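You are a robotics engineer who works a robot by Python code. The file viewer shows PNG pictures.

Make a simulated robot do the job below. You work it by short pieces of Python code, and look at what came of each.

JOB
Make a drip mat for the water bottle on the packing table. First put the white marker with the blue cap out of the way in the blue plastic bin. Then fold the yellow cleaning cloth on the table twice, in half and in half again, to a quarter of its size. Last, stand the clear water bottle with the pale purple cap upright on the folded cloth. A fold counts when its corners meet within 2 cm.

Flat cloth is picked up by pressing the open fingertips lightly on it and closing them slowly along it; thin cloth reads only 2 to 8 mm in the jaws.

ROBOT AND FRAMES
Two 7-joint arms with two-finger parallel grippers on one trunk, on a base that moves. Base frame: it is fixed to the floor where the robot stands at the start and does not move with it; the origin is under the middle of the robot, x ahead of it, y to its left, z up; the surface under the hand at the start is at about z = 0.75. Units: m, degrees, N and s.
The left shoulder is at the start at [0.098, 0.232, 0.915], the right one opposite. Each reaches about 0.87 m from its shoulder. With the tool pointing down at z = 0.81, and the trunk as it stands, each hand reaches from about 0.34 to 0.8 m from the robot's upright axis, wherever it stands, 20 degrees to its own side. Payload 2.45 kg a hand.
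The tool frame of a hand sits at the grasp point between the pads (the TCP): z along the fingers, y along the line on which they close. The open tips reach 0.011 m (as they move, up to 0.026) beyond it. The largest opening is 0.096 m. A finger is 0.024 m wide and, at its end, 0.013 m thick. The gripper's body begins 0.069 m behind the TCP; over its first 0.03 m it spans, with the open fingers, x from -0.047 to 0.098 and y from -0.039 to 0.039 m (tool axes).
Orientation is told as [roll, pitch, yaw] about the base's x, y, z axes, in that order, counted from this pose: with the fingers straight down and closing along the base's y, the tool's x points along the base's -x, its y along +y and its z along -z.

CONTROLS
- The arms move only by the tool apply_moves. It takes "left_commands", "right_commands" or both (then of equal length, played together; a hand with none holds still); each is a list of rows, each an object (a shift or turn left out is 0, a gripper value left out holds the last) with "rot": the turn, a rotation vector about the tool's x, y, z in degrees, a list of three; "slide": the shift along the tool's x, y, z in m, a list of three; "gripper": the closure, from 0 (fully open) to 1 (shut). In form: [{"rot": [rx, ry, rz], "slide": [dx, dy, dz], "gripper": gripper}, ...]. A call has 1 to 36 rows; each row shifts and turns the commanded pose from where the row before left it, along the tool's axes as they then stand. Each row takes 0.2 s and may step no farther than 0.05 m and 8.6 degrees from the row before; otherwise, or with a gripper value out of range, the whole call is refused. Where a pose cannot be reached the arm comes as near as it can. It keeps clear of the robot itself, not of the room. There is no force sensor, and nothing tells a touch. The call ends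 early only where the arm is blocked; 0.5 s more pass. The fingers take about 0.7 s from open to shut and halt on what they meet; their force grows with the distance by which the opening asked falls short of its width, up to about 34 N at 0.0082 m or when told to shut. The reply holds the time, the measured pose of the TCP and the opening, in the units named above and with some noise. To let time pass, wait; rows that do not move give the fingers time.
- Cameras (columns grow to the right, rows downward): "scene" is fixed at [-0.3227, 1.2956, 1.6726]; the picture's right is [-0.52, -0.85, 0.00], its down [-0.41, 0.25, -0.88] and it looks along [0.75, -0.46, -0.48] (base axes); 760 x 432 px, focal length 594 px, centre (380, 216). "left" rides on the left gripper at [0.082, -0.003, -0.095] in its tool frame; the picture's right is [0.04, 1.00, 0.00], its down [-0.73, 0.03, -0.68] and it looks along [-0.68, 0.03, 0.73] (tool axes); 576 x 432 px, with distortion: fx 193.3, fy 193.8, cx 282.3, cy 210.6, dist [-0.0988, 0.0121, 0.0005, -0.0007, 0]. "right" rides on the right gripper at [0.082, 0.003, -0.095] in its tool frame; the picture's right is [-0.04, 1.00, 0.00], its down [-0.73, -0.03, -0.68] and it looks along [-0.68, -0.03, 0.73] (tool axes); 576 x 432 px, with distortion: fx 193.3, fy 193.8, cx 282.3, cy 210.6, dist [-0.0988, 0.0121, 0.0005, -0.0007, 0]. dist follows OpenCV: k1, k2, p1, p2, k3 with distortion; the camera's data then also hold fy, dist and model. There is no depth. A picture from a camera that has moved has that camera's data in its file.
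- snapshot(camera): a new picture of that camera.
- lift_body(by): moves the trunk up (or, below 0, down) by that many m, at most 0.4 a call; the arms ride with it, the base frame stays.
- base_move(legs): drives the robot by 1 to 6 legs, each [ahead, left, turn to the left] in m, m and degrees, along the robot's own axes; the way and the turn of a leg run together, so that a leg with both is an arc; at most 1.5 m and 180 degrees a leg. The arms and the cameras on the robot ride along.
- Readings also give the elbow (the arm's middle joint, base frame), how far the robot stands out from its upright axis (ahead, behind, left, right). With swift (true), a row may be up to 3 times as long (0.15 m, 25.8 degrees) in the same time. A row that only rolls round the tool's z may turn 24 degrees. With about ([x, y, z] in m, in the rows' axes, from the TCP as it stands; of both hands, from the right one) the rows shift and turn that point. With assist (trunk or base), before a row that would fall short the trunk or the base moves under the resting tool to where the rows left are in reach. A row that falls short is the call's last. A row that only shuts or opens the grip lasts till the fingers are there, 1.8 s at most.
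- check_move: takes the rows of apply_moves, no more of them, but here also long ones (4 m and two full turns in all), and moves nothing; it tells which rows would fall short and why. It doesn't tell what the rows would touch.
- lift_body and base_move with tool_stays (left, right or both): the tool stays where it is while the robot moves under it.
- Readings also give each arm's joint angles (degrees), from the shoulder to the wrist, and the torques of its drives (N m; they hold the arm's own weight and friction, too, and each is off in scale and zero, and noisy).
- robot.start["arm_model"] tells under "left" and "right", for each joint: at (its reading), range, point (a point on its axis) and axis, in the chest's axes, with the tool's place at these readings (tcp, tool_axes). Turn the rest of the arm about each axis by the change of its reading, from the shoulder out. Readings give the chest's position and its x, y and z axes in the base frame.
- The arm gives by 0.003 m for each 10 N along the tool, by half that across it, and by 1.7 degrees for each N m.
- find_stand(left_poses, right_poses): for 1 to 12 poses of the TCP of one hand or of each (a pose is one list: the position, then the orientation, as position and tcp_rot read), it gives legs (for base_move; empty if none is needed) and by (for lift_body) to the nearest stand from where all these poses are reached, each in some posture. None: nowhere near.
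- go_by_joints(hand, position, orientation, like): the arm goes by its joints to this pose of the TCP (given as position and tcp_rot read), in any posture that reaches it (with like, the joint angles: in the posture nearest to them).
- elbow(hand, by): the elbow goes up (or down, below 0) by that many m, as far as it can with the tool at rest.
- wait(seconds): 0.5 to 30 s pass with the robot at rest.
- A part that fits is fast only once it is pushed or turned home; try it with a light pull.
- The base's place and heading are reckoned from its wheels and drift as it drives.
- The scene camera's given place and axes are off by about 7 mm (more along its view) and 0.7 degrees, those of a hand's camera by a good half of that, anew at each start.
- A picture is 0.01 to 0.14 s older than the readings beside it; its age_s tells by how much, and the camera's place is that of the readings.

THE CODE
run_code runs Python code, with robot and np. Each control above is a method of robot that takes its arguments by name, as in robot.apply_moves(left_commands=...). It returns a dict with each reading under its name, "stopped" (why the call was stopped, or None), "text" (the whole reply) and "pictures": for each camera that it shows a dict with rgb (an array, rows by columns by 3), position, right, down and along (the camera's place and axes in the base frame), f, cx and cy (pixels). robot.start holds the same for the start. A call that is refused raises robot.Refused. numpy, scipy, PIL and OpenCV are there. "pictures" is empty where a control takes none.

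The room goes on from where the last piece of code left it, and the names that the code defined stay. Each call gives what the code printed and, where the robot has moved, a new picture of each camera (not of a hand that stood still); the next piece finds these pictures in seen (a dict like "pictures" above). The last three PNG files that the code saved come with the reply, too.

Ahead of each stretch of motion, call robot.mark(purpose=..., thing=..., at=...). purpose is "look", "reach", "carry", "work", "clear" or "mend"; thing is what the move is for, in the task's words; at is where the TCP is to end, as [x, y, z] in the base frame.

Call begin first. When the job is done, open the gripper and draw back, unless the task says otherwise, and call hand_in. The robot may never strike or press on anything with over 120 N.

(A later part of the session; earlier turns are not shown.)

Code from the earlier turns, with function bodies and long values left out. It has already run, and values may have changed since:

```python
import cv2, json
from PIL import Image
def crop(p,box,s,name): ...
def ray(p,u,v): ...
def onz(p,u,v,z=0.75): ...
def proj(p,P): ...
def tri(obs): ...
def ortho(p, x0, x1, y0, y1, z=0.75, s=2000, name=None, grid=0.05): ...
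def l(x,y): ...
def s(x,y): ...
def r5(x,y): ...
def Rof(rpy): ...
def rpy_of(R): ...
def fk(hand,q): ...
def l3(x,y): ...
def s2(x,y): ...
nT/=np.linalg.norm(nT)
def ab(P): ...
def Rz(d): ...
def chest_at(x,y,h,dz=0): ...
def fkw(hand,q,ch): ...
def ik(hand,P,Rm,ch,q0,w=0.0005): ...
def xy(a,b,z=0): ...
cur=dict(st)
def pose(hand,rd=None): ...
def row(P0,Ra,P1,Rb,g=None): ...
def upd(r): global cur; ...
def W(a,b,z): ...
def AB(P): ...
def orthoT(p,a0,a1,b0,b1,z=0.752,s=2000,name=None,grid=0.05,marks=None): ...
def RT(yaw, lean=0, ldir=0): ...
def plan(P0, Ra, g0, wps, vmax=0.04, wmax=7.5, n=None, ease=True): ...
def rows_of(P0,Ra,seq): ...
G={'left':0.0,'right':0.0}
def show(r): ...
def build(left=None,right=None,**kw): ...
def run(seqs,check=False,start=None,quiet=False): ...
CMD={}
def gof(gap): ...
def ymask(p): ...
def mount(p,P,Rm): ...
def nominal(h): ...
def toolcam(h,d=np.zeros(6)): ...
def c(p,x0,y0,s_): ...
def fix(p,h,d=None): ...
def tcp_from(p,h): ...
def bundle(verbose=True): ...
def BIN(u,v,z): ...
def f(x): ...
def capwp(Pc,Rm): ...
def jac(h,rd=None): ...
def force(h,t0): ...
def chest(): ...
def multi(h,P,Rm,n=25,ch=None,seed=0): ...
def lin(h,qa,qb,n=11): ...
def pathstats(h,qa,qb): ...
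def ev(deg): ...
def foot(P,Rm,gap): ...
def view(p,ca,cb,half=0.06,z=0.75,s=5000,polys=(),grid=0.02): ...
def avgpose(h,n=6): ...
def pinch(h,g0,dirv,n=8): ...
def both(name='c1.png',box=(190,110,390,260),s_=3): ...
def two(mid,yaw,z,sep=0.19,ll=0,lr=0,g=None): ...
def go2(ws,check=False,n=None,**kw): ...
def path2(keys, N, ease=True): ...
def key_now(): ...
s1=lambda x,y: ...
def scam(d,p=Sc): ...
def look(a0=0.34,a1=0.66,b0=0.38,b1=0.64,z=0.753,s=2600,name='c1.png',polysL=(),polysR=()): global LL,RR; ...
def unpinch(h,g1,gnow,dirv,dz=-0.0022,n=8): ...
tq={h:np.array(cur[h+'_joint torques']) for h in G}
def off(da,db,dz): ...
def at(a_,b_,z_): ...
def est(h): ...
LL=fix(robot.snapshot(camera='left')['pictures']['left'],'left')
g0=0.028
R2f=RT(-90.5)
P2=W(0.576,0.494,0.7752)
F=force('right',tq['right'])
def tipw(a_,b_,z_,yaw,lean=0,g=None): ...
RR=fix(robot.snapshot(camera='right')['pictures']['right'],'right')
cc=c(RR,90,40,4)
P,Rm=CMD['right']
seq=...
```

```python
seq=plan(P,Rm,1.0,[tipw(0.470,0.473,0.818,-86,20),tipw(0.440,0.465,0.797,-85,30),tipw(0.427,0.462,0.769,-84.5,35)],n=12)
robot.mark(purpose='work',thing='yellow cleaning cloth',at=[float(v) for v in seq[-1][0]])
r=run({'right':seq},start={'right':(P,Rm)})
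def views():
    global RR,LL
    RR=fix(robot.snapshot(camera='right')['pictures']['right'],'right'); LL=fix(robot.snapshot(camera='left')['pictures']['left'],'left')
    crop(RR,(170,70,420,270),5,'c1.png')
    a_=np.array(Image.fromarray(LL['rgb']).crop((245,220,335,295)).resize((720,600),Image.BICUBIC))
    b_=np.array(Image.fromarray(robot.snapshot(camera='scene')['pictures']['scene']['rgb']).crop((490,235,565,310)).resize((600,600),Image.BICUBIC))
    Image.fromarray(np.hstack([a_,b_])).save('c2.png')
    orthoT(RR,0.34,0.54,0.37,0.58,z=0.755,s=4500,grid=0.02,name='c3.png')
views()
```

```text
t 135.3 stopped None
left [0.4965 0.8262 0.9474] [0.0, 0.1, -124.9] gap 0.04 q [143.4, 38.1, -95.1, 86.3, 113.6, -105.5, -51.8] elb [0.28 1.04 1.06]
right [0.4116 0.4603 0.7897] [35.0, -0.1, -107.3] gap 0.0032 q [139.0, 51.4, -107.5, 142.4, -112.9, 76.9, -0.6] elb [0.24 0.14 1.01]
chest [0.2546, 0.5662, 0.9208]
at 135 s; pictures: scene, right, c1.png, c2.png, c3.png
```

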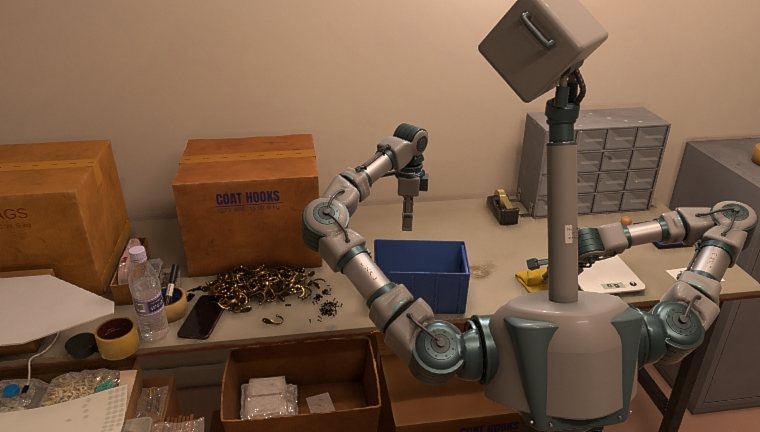

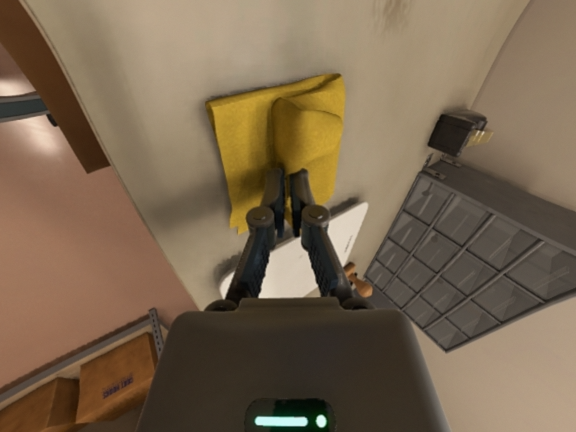

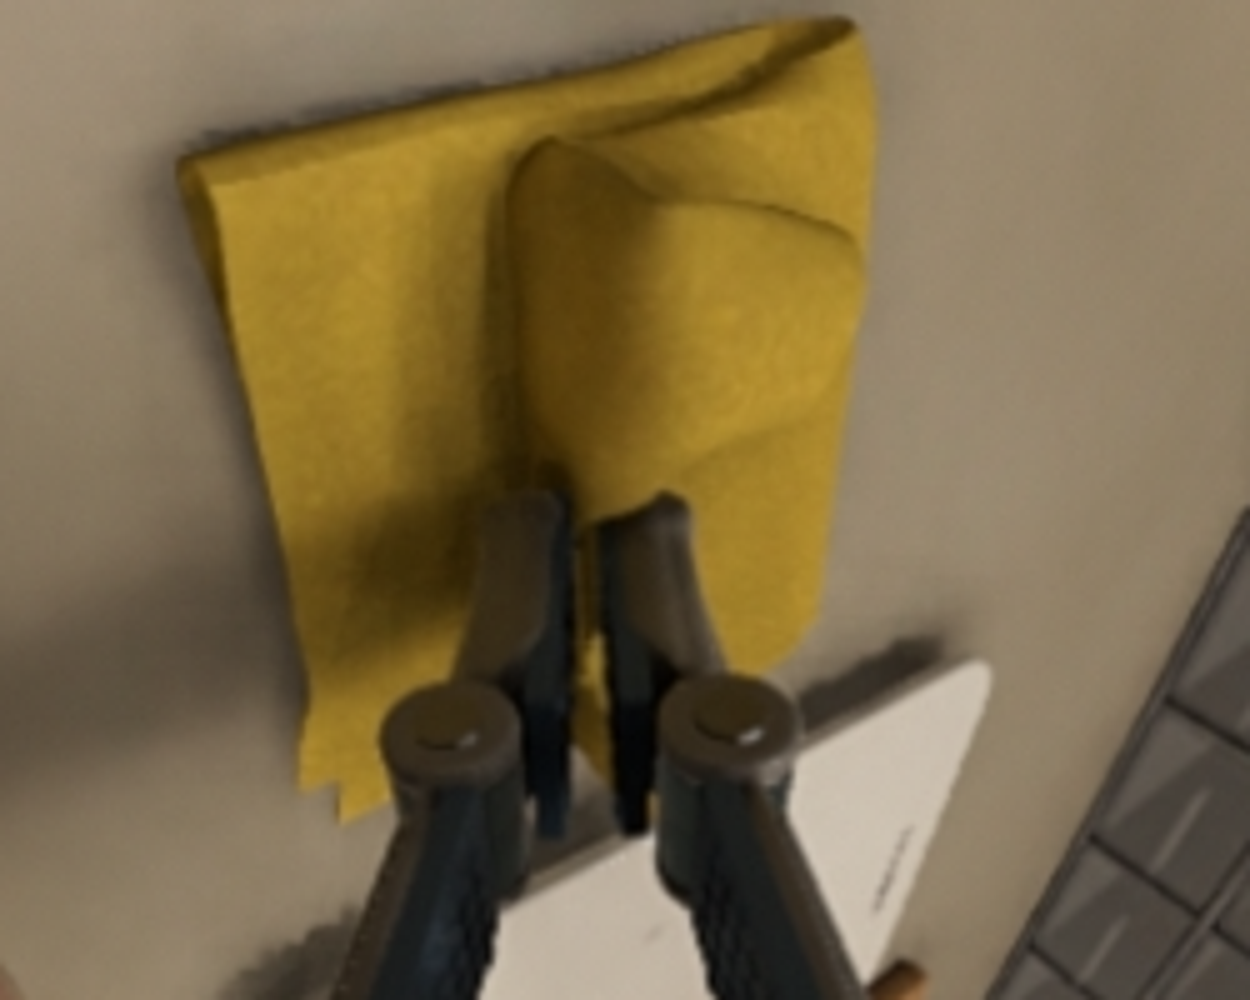

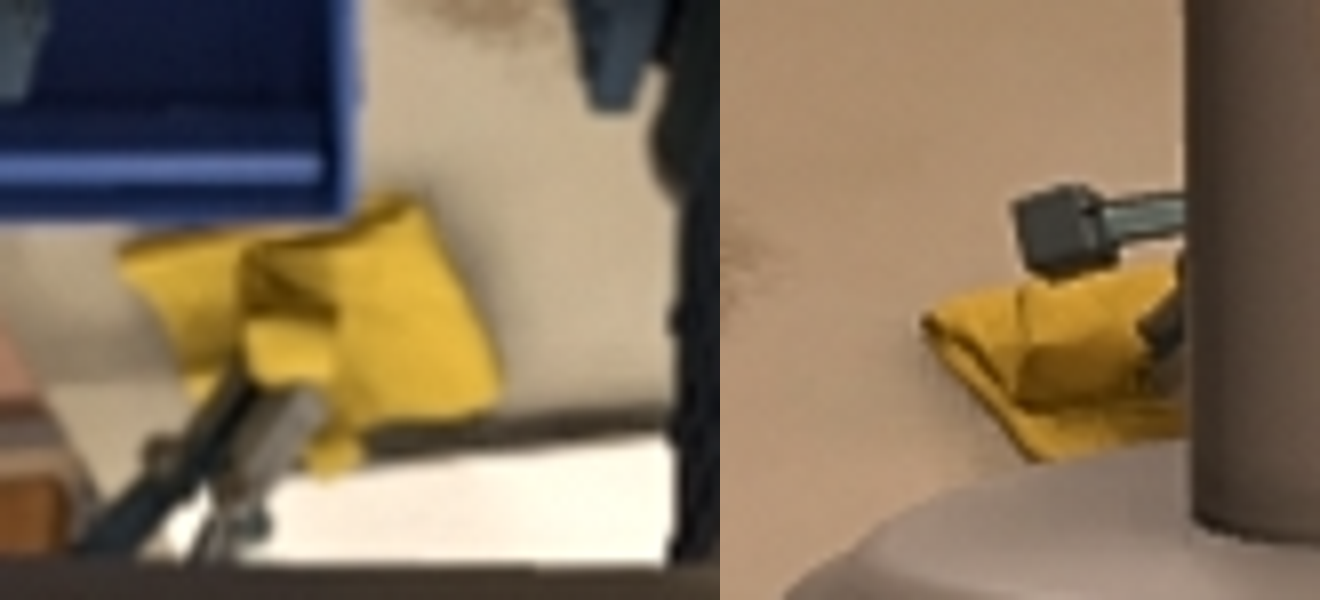

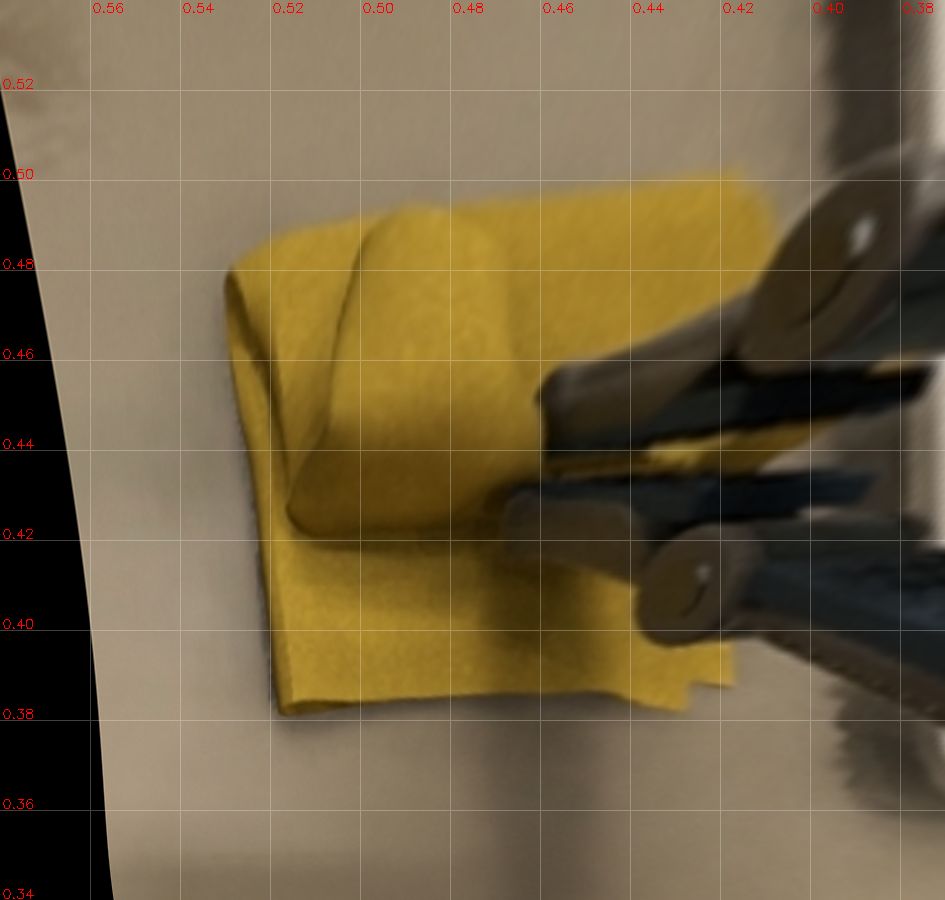

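```python
P,Rm=CMD['right']
def lowf(a_,z_,lean,gap,b_=None,yaw=-84.5):
    # pose from the lower (near) finger's inner tip edge
    b_=0.462+(a_-0.427)*0.096 if b_ is None else b_
    Rm=RT(yaw,lean,yaw+90); return (W(a_,b_,z_)-Rm[:,2]*0.025+Rm[:,1]*gap/2,Rm,gof(gap))
print(AB(Rm[:,1]))
seq=[lowf(0.4257,0.770-0.002,35,0.008),lowf(0.4245,0.7675,35,0.016),lowf(0.420,0.767,33,0.025),lowf(0.413,0.766,30,0.034),lowf(0.406,0.765,26,0.042),lowf(0.402,0.7645,24,0.046)]
for s_ in seq: print(AB(s_[0]).round(4))
txt=robot.check_move(right_commands=rows_of(P,Rm,seq))['text']; print(txt)
if 'every row' in txt:
    robot.mark(purpose='work',thing='yellow cleaning cloth',at=[float(v) for v in seq[-1][0]])
    r=run({'right':seq},start={'right':(P,Rm)}); views()
```

```text
[0.81538083 0.07851224 0.57357644]
[0.4147 0.4608 0.7908]
[0.4167 0.461  0.7926]
[0.4169 0.461  0.7948]
[0.4152 0.4609 0.7962]
[0.4139 0.4607 0.7967]
[0.4128 0.4606 0.7967]
every row is in reach
t 137.0 stopped None
left [0.4968 0.8268 0.9471] [0.0, 0.1, -124.9] gap 0.04 q [143.4, 38.1, -95.1, 86.3, 113.6, -105.4, -51.8] elb [0.28 1.04 1.06]
right [0.4119 0.4586 0.7969] [24.1, 0.2, -107.3] gap 0.0465 q [139.9, 50.2, -104.9, 135.1, -97.1, 77.5, -9.7] elb [0.25 0.14 1.02]
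chest [0.2546, 0.5662, 0.9208]
at 137 s; pictures: scene, right, c1.png, c2.png, c3.png
```

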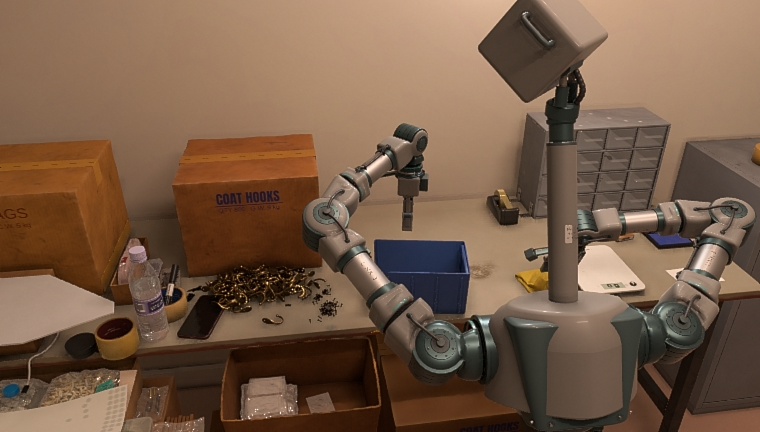

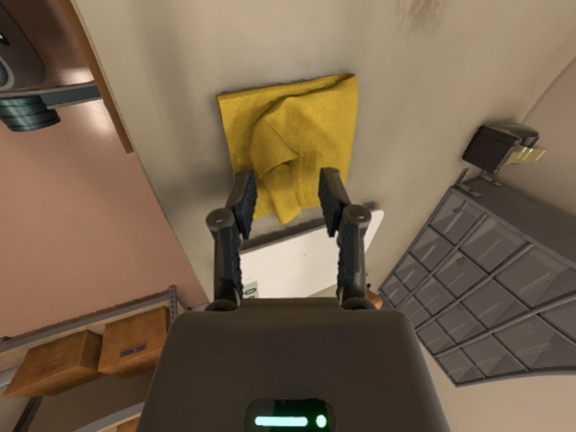

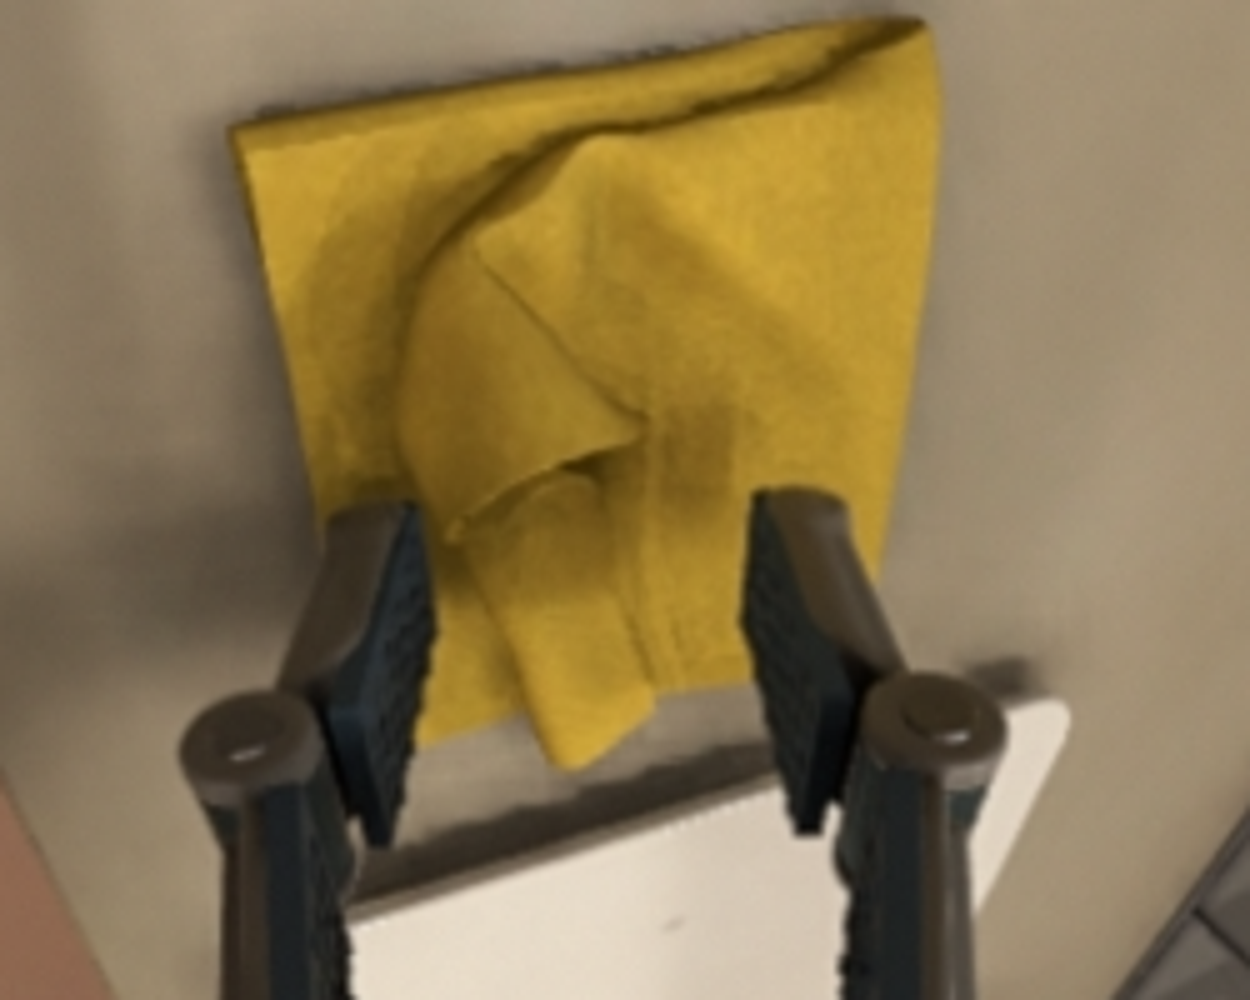

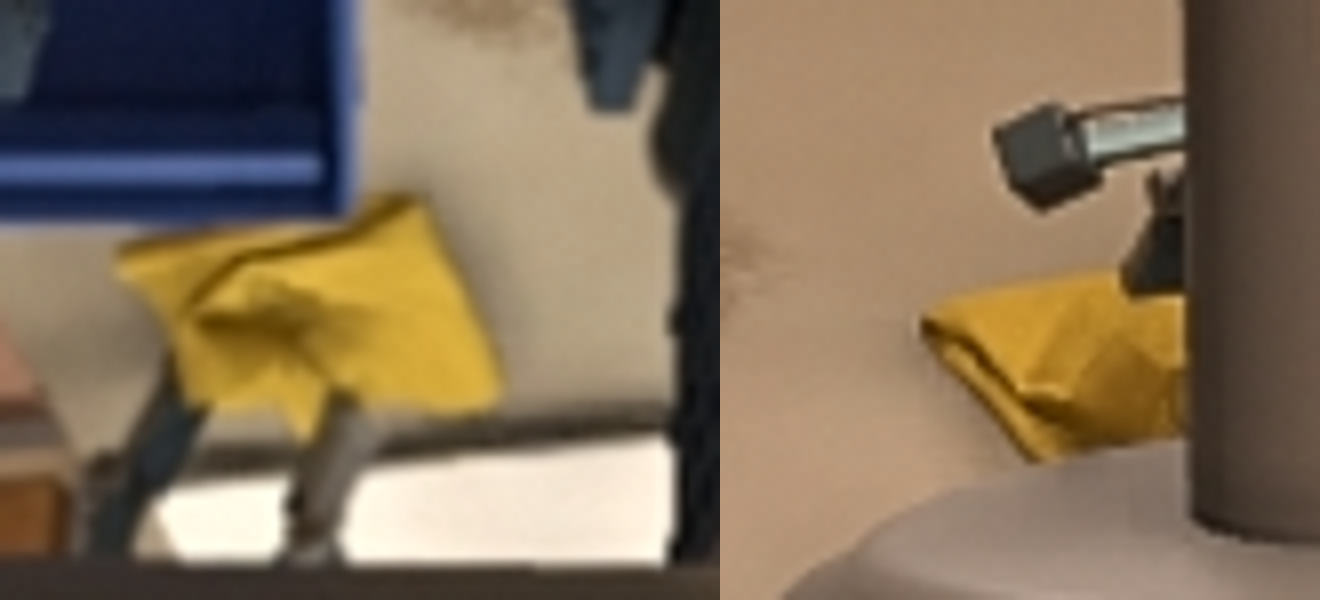

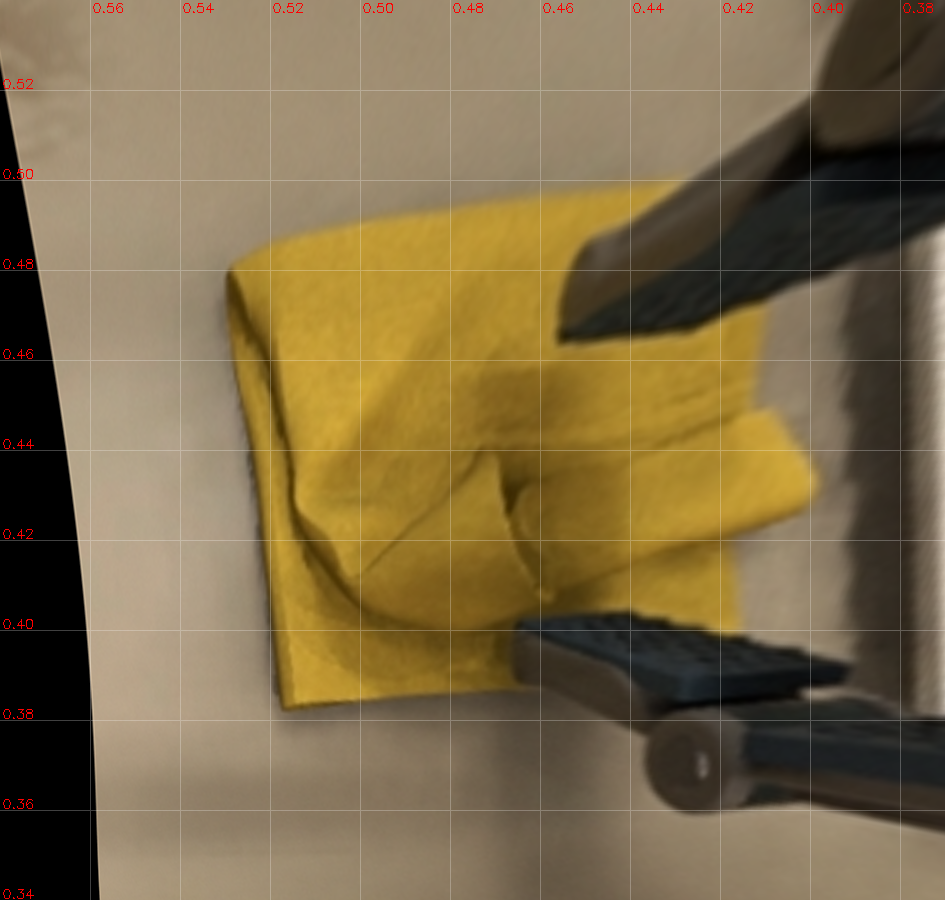

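```python
RA=RR; LA=LL
P,Rm=CMD['right']
Rv=RT(-84.5)
seq=plan(P,Rm,G['right'],[(W(0.428,0.452,0.815),Rv,gof(0.07))],n=6)
robot.mark(purpose='mend',thing='yellow cleaning cloth',at=[float(v) for v in seq[-1][0]])
r=run({'right':seq},start={'right':(P,Rm)}); views(); crop(RR,(200,70,380,220),7,'c1.png')
```

```text
t 139.3 stopped None
left [0.4968 0.827  0.9472] [0.0, 0.1, -124.9] gap 0.04 q [142.8, 38.1, -95.4, 86.5, 113.5, -105.0, -51.9] elb [0.27 1.04 1.06]
right [0.4272 0.4503 0.8155] [0.4, 0.1, -107.1] gap 0.0693 q [137.6, 44.4, -102.6, 113.8, -71.7, 87.6, -28.5] elb [0.27 0.17 1.03]
chest [0.2527, 0.5665, 0.9231]
at 139 s; pictures: scene, right, c2.png, c3.png, c1.png
```

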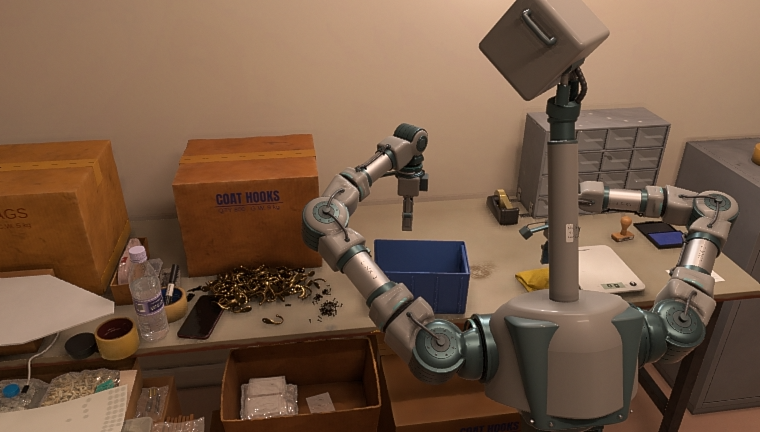

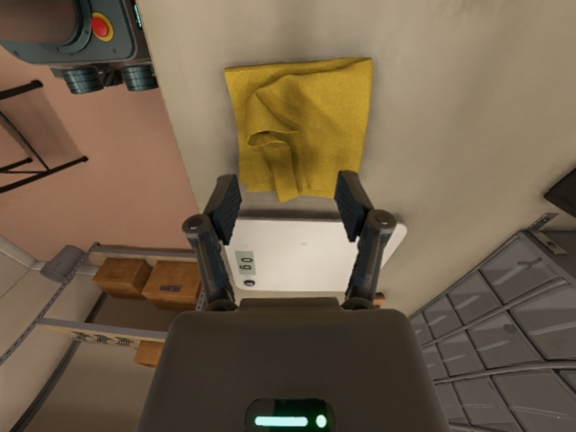

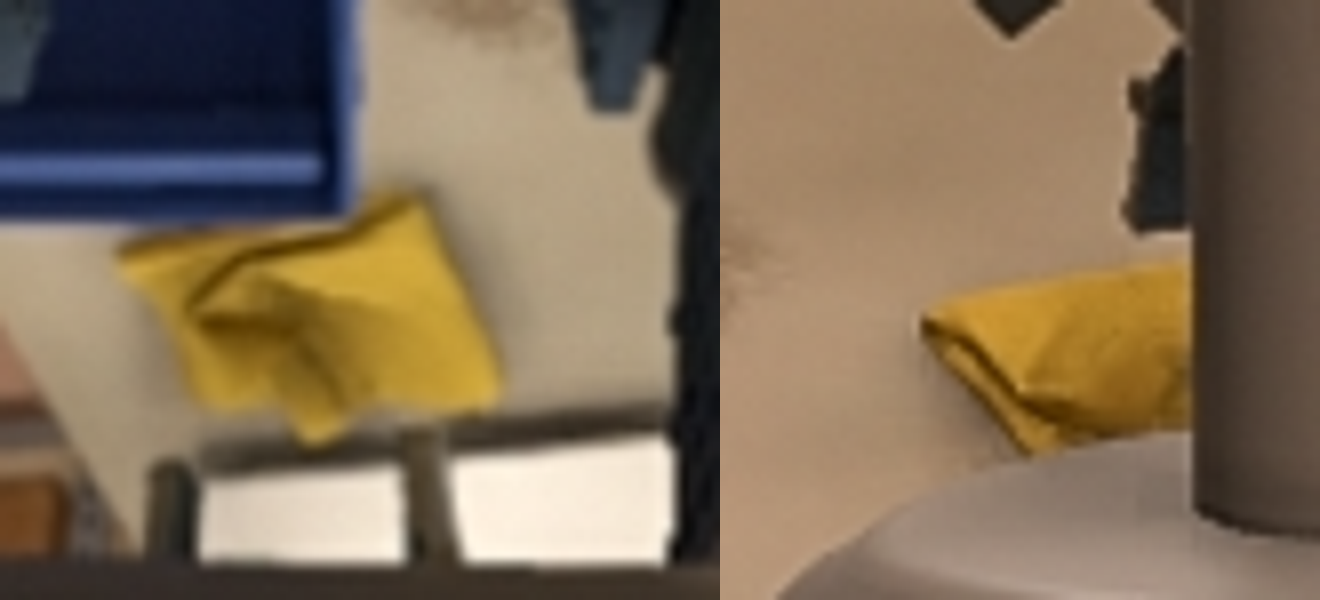

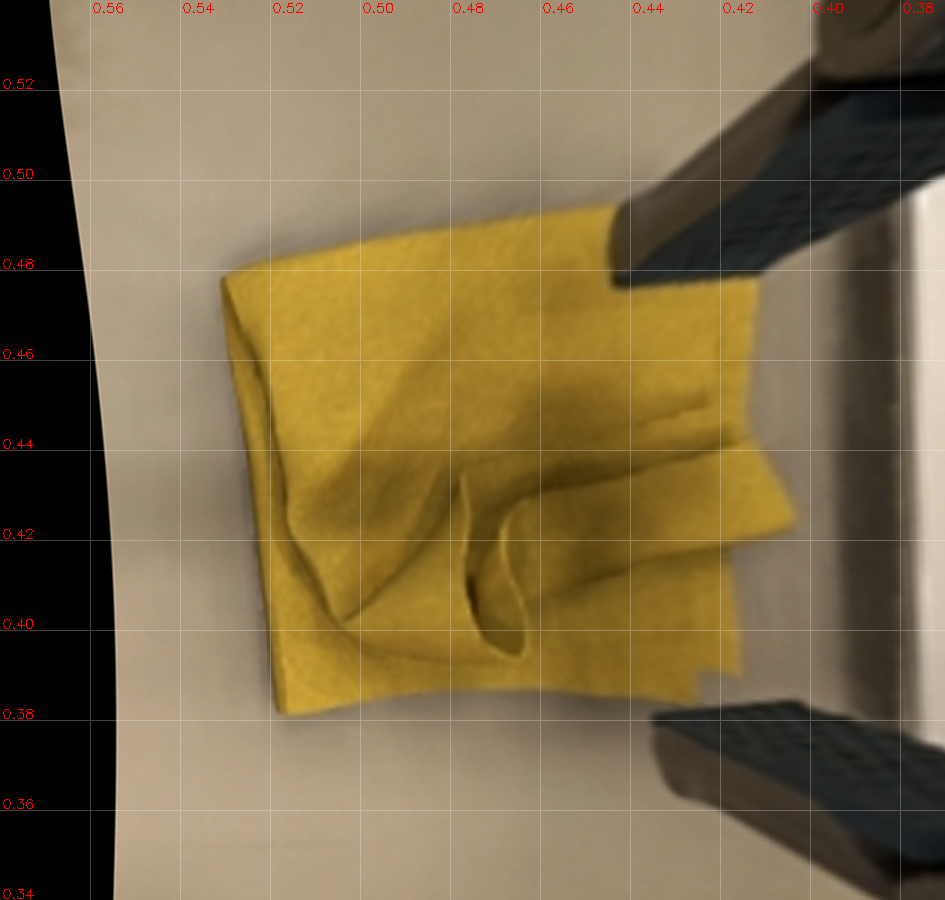

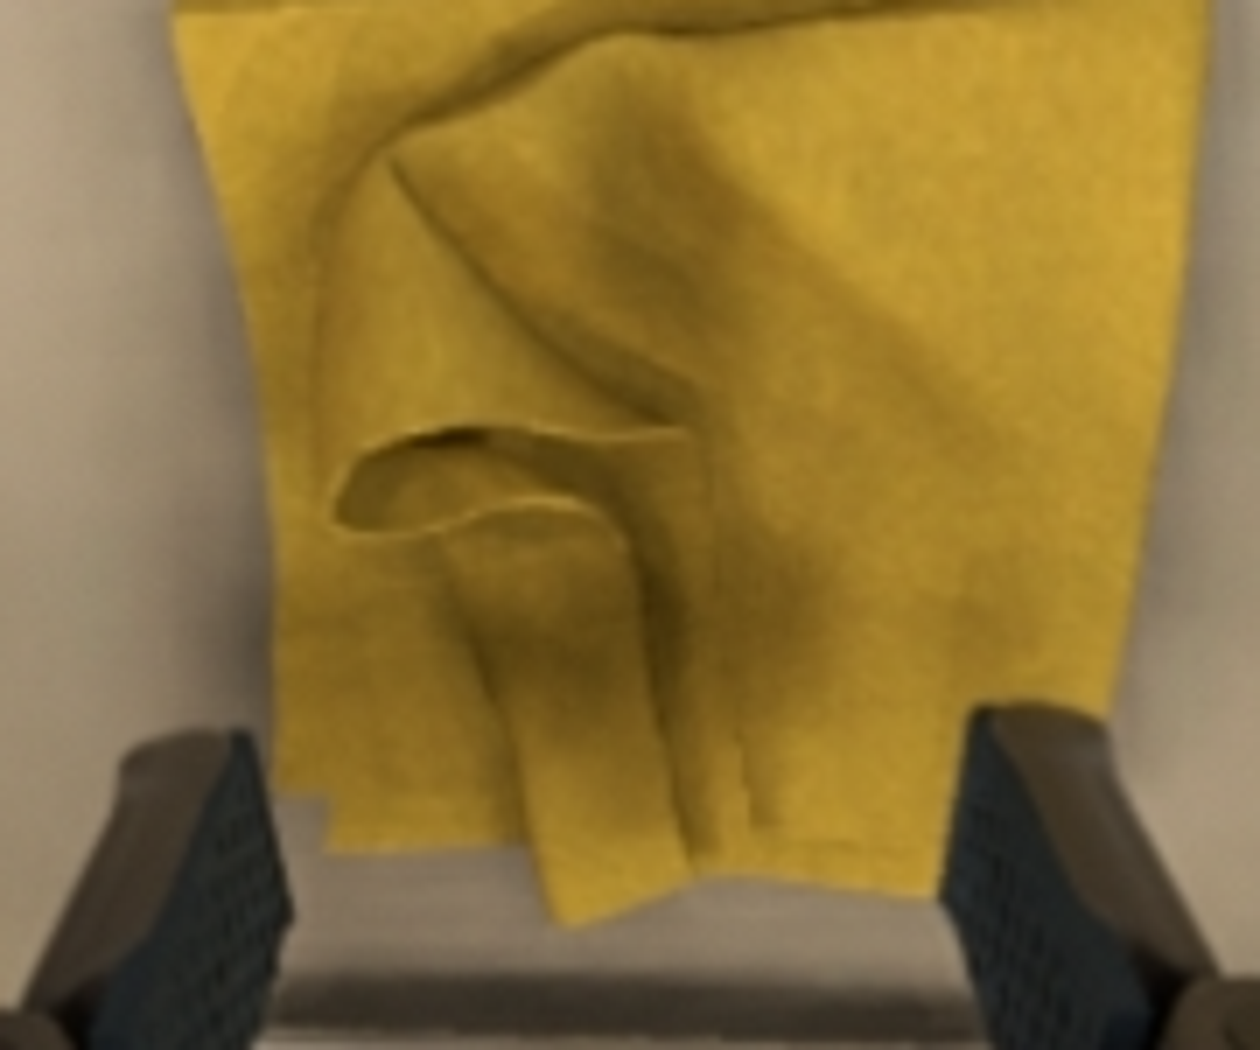

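```python
RB=RR; ca=c(RA,170,70,5); cb=c(RB,200,70,7)
for n_,v in {'loop tip':[ca(452,538),cb(335,512)],'dogear tip':[ca(648,418),cb(690,432)],'dogear base':[ca(478,250),cb(388,152)],'kink':[ca(598,135),cb(622,33)],'hem fold R':[ca(572,770),cb(570,928)],'corner':[ca(655,705),cb(698,880)],'edge bend':[ca(592,478),cb(600,512)],'near crease':[ca(230,128),(RB,224.5,68.5)],'fold L':[ca(925,18),(RB,371.5,58)]}.items():
    X,e=tri(v); print(n_,AB(X).round(4),e)
def enh(p,box,s_,name):
    im=np.array(Image.fromarray(p['rgb']).crop(box).resize(((box[2]-box[0])*s_,(box[3]-box[1])*s_),Image.BICUBIC))
    g=im[...,0].astype(float)*0.6+im[...,1]*0.4; g=cv2.GaussianBlur(g,(0,0),s_*0.5); b=cv2.GaussianBlur(g,(0,0),s_*5)
    Image.fromarray(np.clip(128+(g-b)*5+(b-140)*0.6,0,255).astype(np.uint8)).save(name)
ims=[robot.snapshot(camera='right')['pictures']['right']['rgb'].astype(float) for i in range(6)]; print(np.std(ims,0).mean())
pa=dict(RB); pa['rgb']=np.mean(ims,0).astype(np.uint8)
enh(pa,(215,50,385,215),7,'c1.png'); enh(RA,(210,65,365,230),7,'c2.png')
```

```text
loop tip [0.3986 0.4771 0.7835] [0.0012, 0.0012]
dogear tip [0.4336 0.4807 0.7673] [0.0011, 0.0011]
dogear base [0.4043 0.5082 0.7776] [0.0006, 0.0006]
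kink [0.4242 0.5169 0.7648] [0.0005, 0.0005]
hem fold R [0.4245 0.4139 0.7684] [0.0005, 0.0005]
corner [0.4413 0.4227 0.7671] [0.0, 0.0]
edge bend [0.4249 0.4722 0.7678] [0.0005, 0.0005]
near crease [0.3823 0.518  0.7569] [0.0004, 0.0004]
fold L [0.4776 0.5304 0.7574] [0.0003, 0.0003]
2.6114549645986456
at 139 s; pictures: c1.png, c2.png
```

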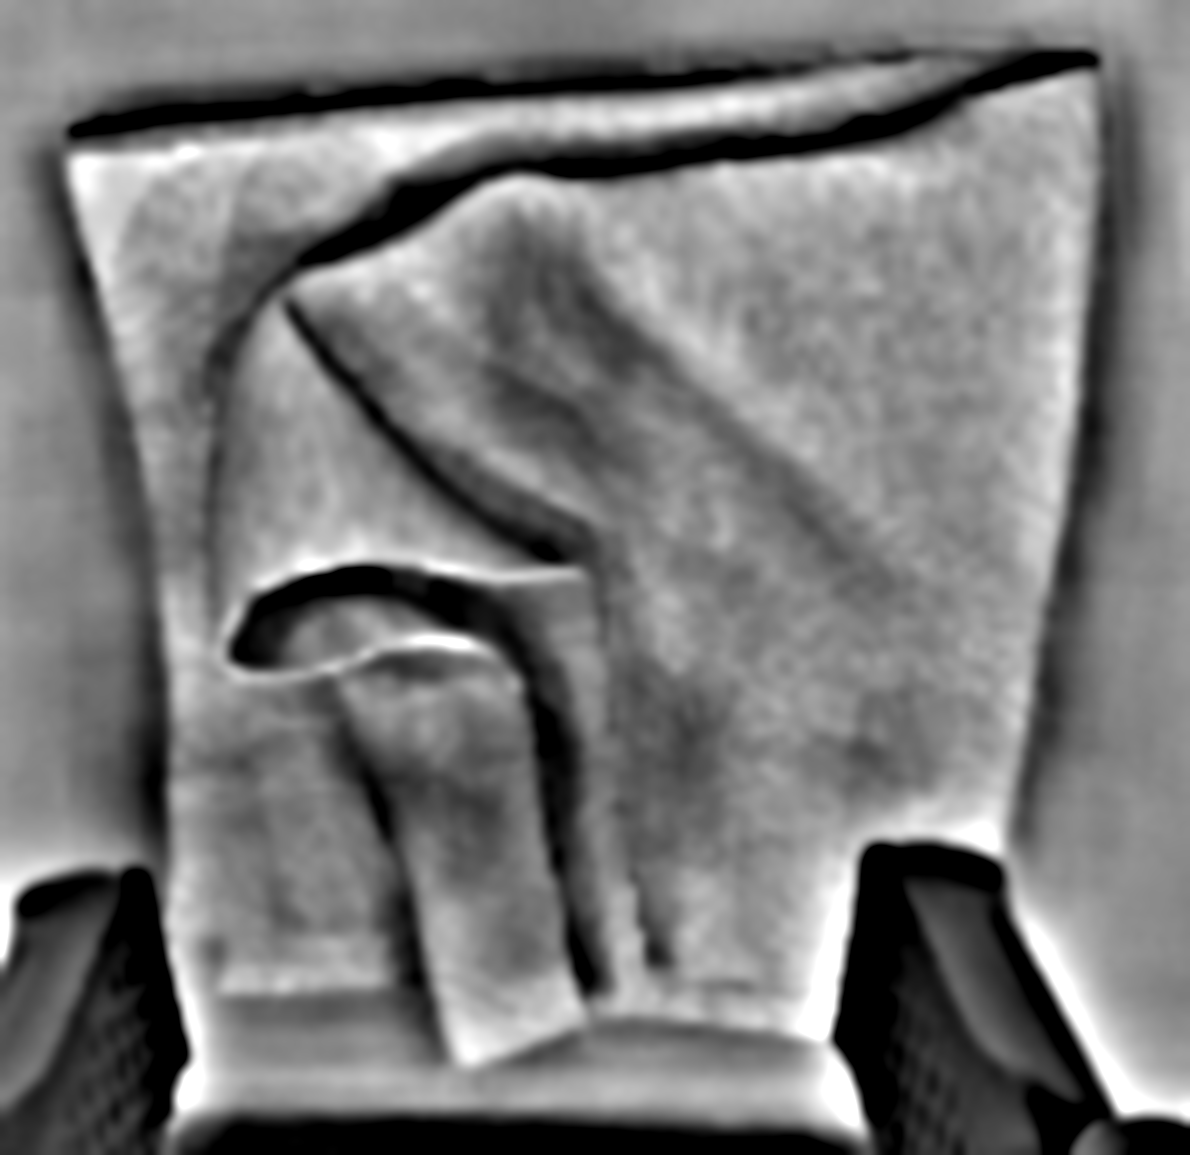

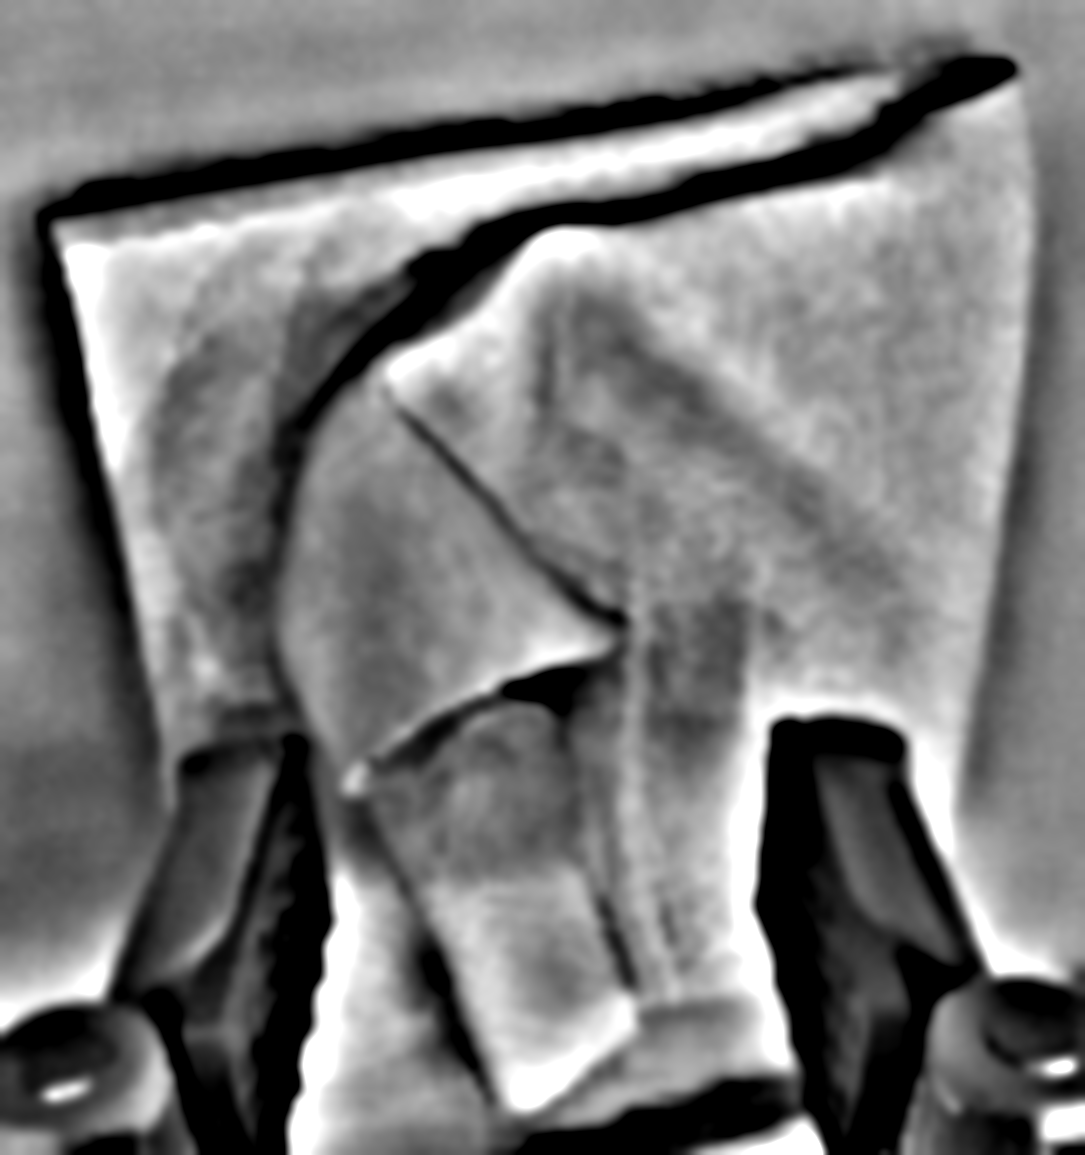

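```python
def farf(a_,b_,z_,gap=0.07,yaw=-84.5,lean=0):
    # pose from the far finger's inner tip edge
    Rm=RT(yaw,lean,yaw+90); ext=0.026-(0.055-np.sqrt(0.055**2-((gap-0.0205)/2)**2))
    return (W(a_,b_,z_)-Rm[:,2]*ext-Rm[:,1]*gap/2,Rm,gof(gap))
P,Rm=est('right')
wps=[farf(0.456,0.474,0.778),farf(0.453,0.474,0.7595),farf(0.438,0.473,0.7595),farf(0.422,0.474,0.766),farf(0.405,0.476,0.772)]
seq=plan(P,Rm,G['right'],wps,n=14)
txt=robot.check_move(right_commands=rows_of(P,Rm,seq))['text']; print(txt)
if 'every row' in txt:
    robot.mark(purpose='mend',thing='yellow cleaning cloth',at=[float(v) for v in seq[-1][0]])
    r=run({'right':seq},start={'right':(P,Rm)}); views(); crop(RR,(230,70,430,240),6,'c1.png')
```

```text
every row is in reach
t 142.6 stopped None
left [0.4966 0.8271 0.9474] [0.0, 0.1, -124.9] gap 0.04 q [142.5, 38.1, -95.5, 86.5, 113.4, -104.9, -51.9] elb [0.27 1.04 1.06]
right [0.3684 0.4739 0.7929] [-0.2, 0.1, -107.7] gap 0.0693 q [137.6, 44.4, -103.9, 125.5, -72.5, 83.2, -17.3] elb [0.27 0.17 1.03]
chest [0.2528, 0.5672, 0.9262]
at 143 s; pictures: scene, right, c2.png, c3.png, c1.png
```

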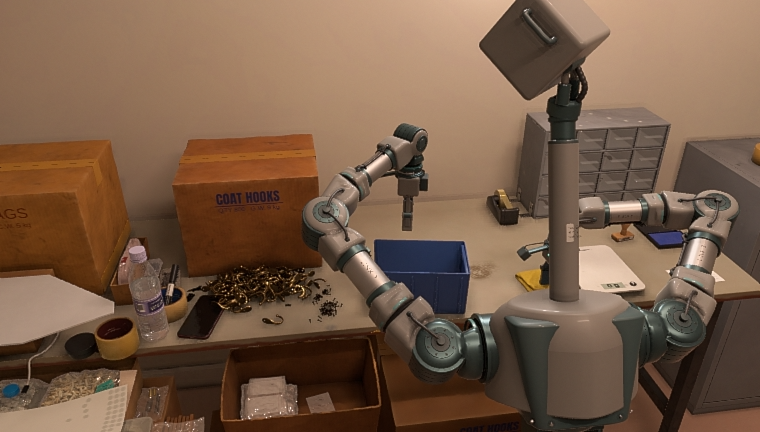

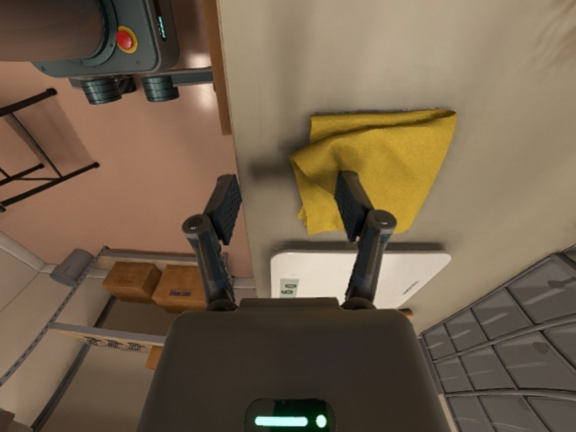

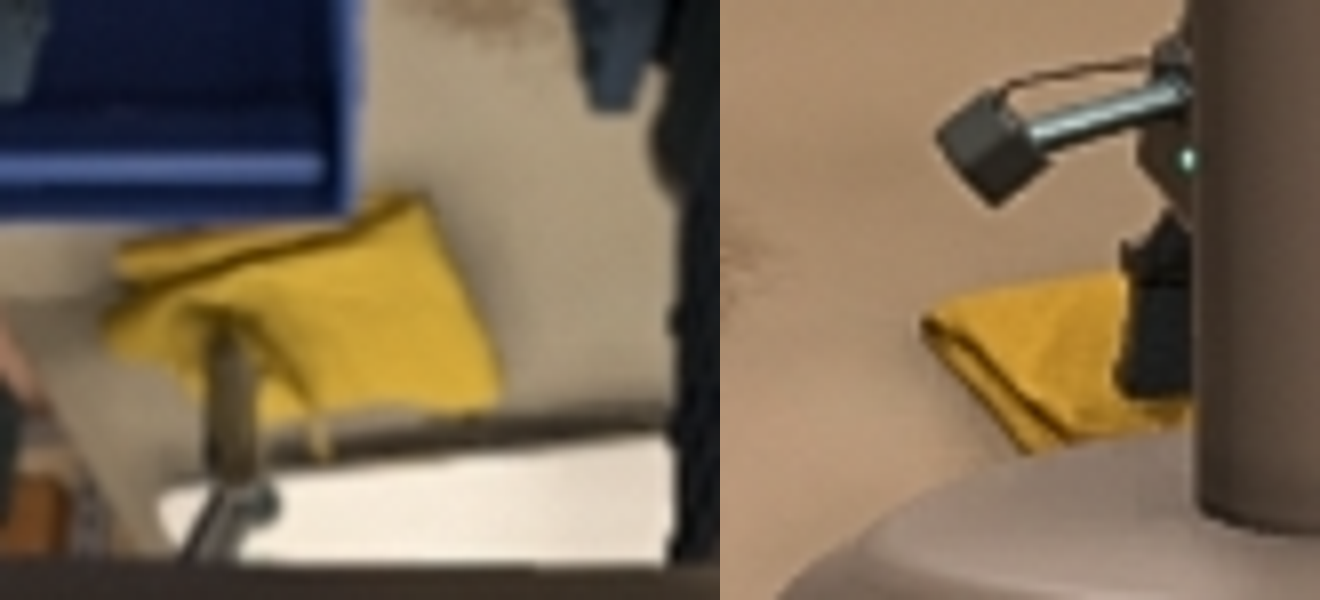

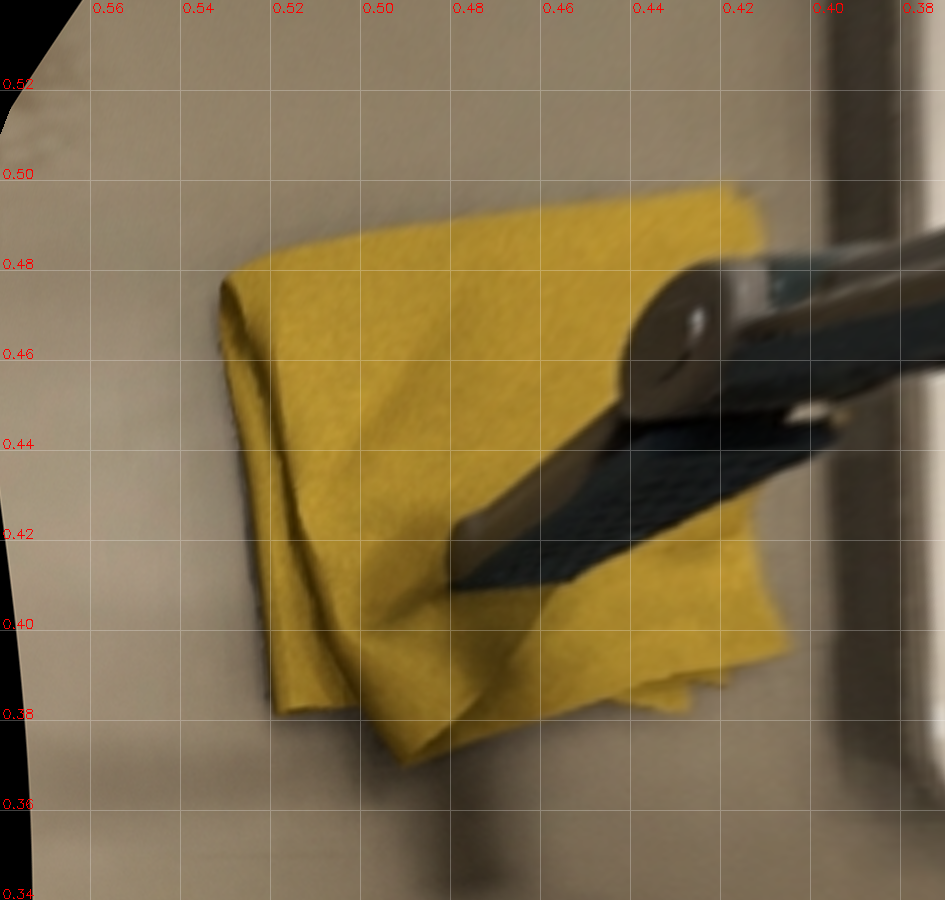

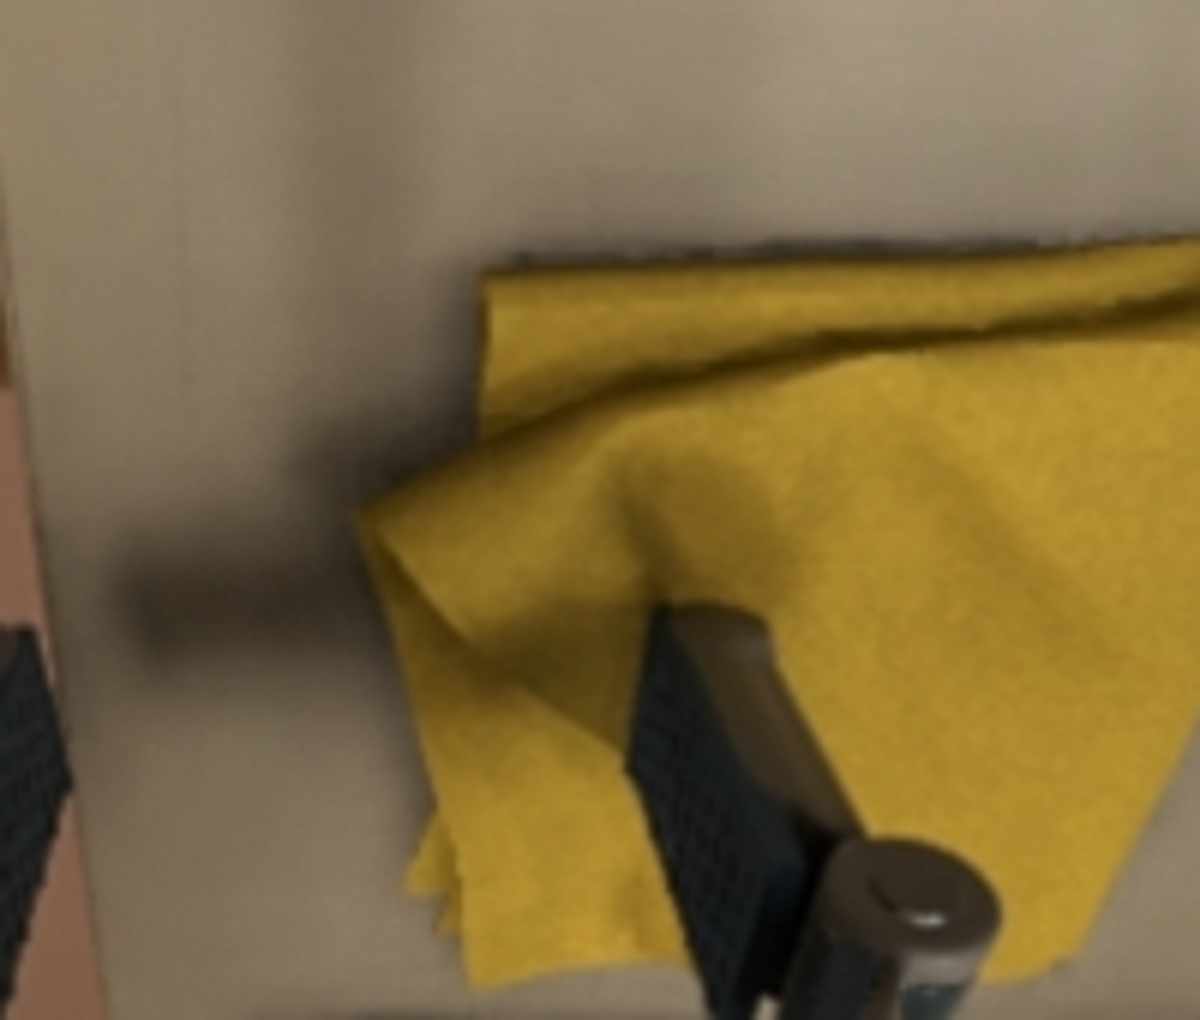

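```python
RC=RR
P,Rm=CMD['right']
wps=[farf(0.403,0.474,0.795),farf(0.43,0.455,0.812),farf(0.462,0.432,0.80)]
seq=plan(P,Rm,G['right'],wps,n=7)
robot.mark(purpose='mend',thing='yellow cleaning cloth',at=[float(v) for v in seq[-1][0]])
r=run({'right':seq},start={'right':(P,Rm)}); views(); crop(RR,(205,30,385,200),7,'c1.png')
```

```text
t 144.5 stopped None
left [0.497  0.8269 0.9469] [-0.1, 0.1, -124.9] gap 0.04 q [143.7, 38.1, -95.0, 86.3, 113.7, -105.7, -51.7] elb [0.27 1.04 1.06]
right [0.4266 0.4274 0.8182] [-0.3, -0.3, -107.6] gap 0.0693 q [140.6, 47.2, -104.4, 113.9, -70.3, 88.9, -31.1] elb [0.26 0.16 1.03]
chest [0.2545, 0.566, 0.9194]
at 145 s; pictures: scene, right, c2.png, c3.png, c1.png
```

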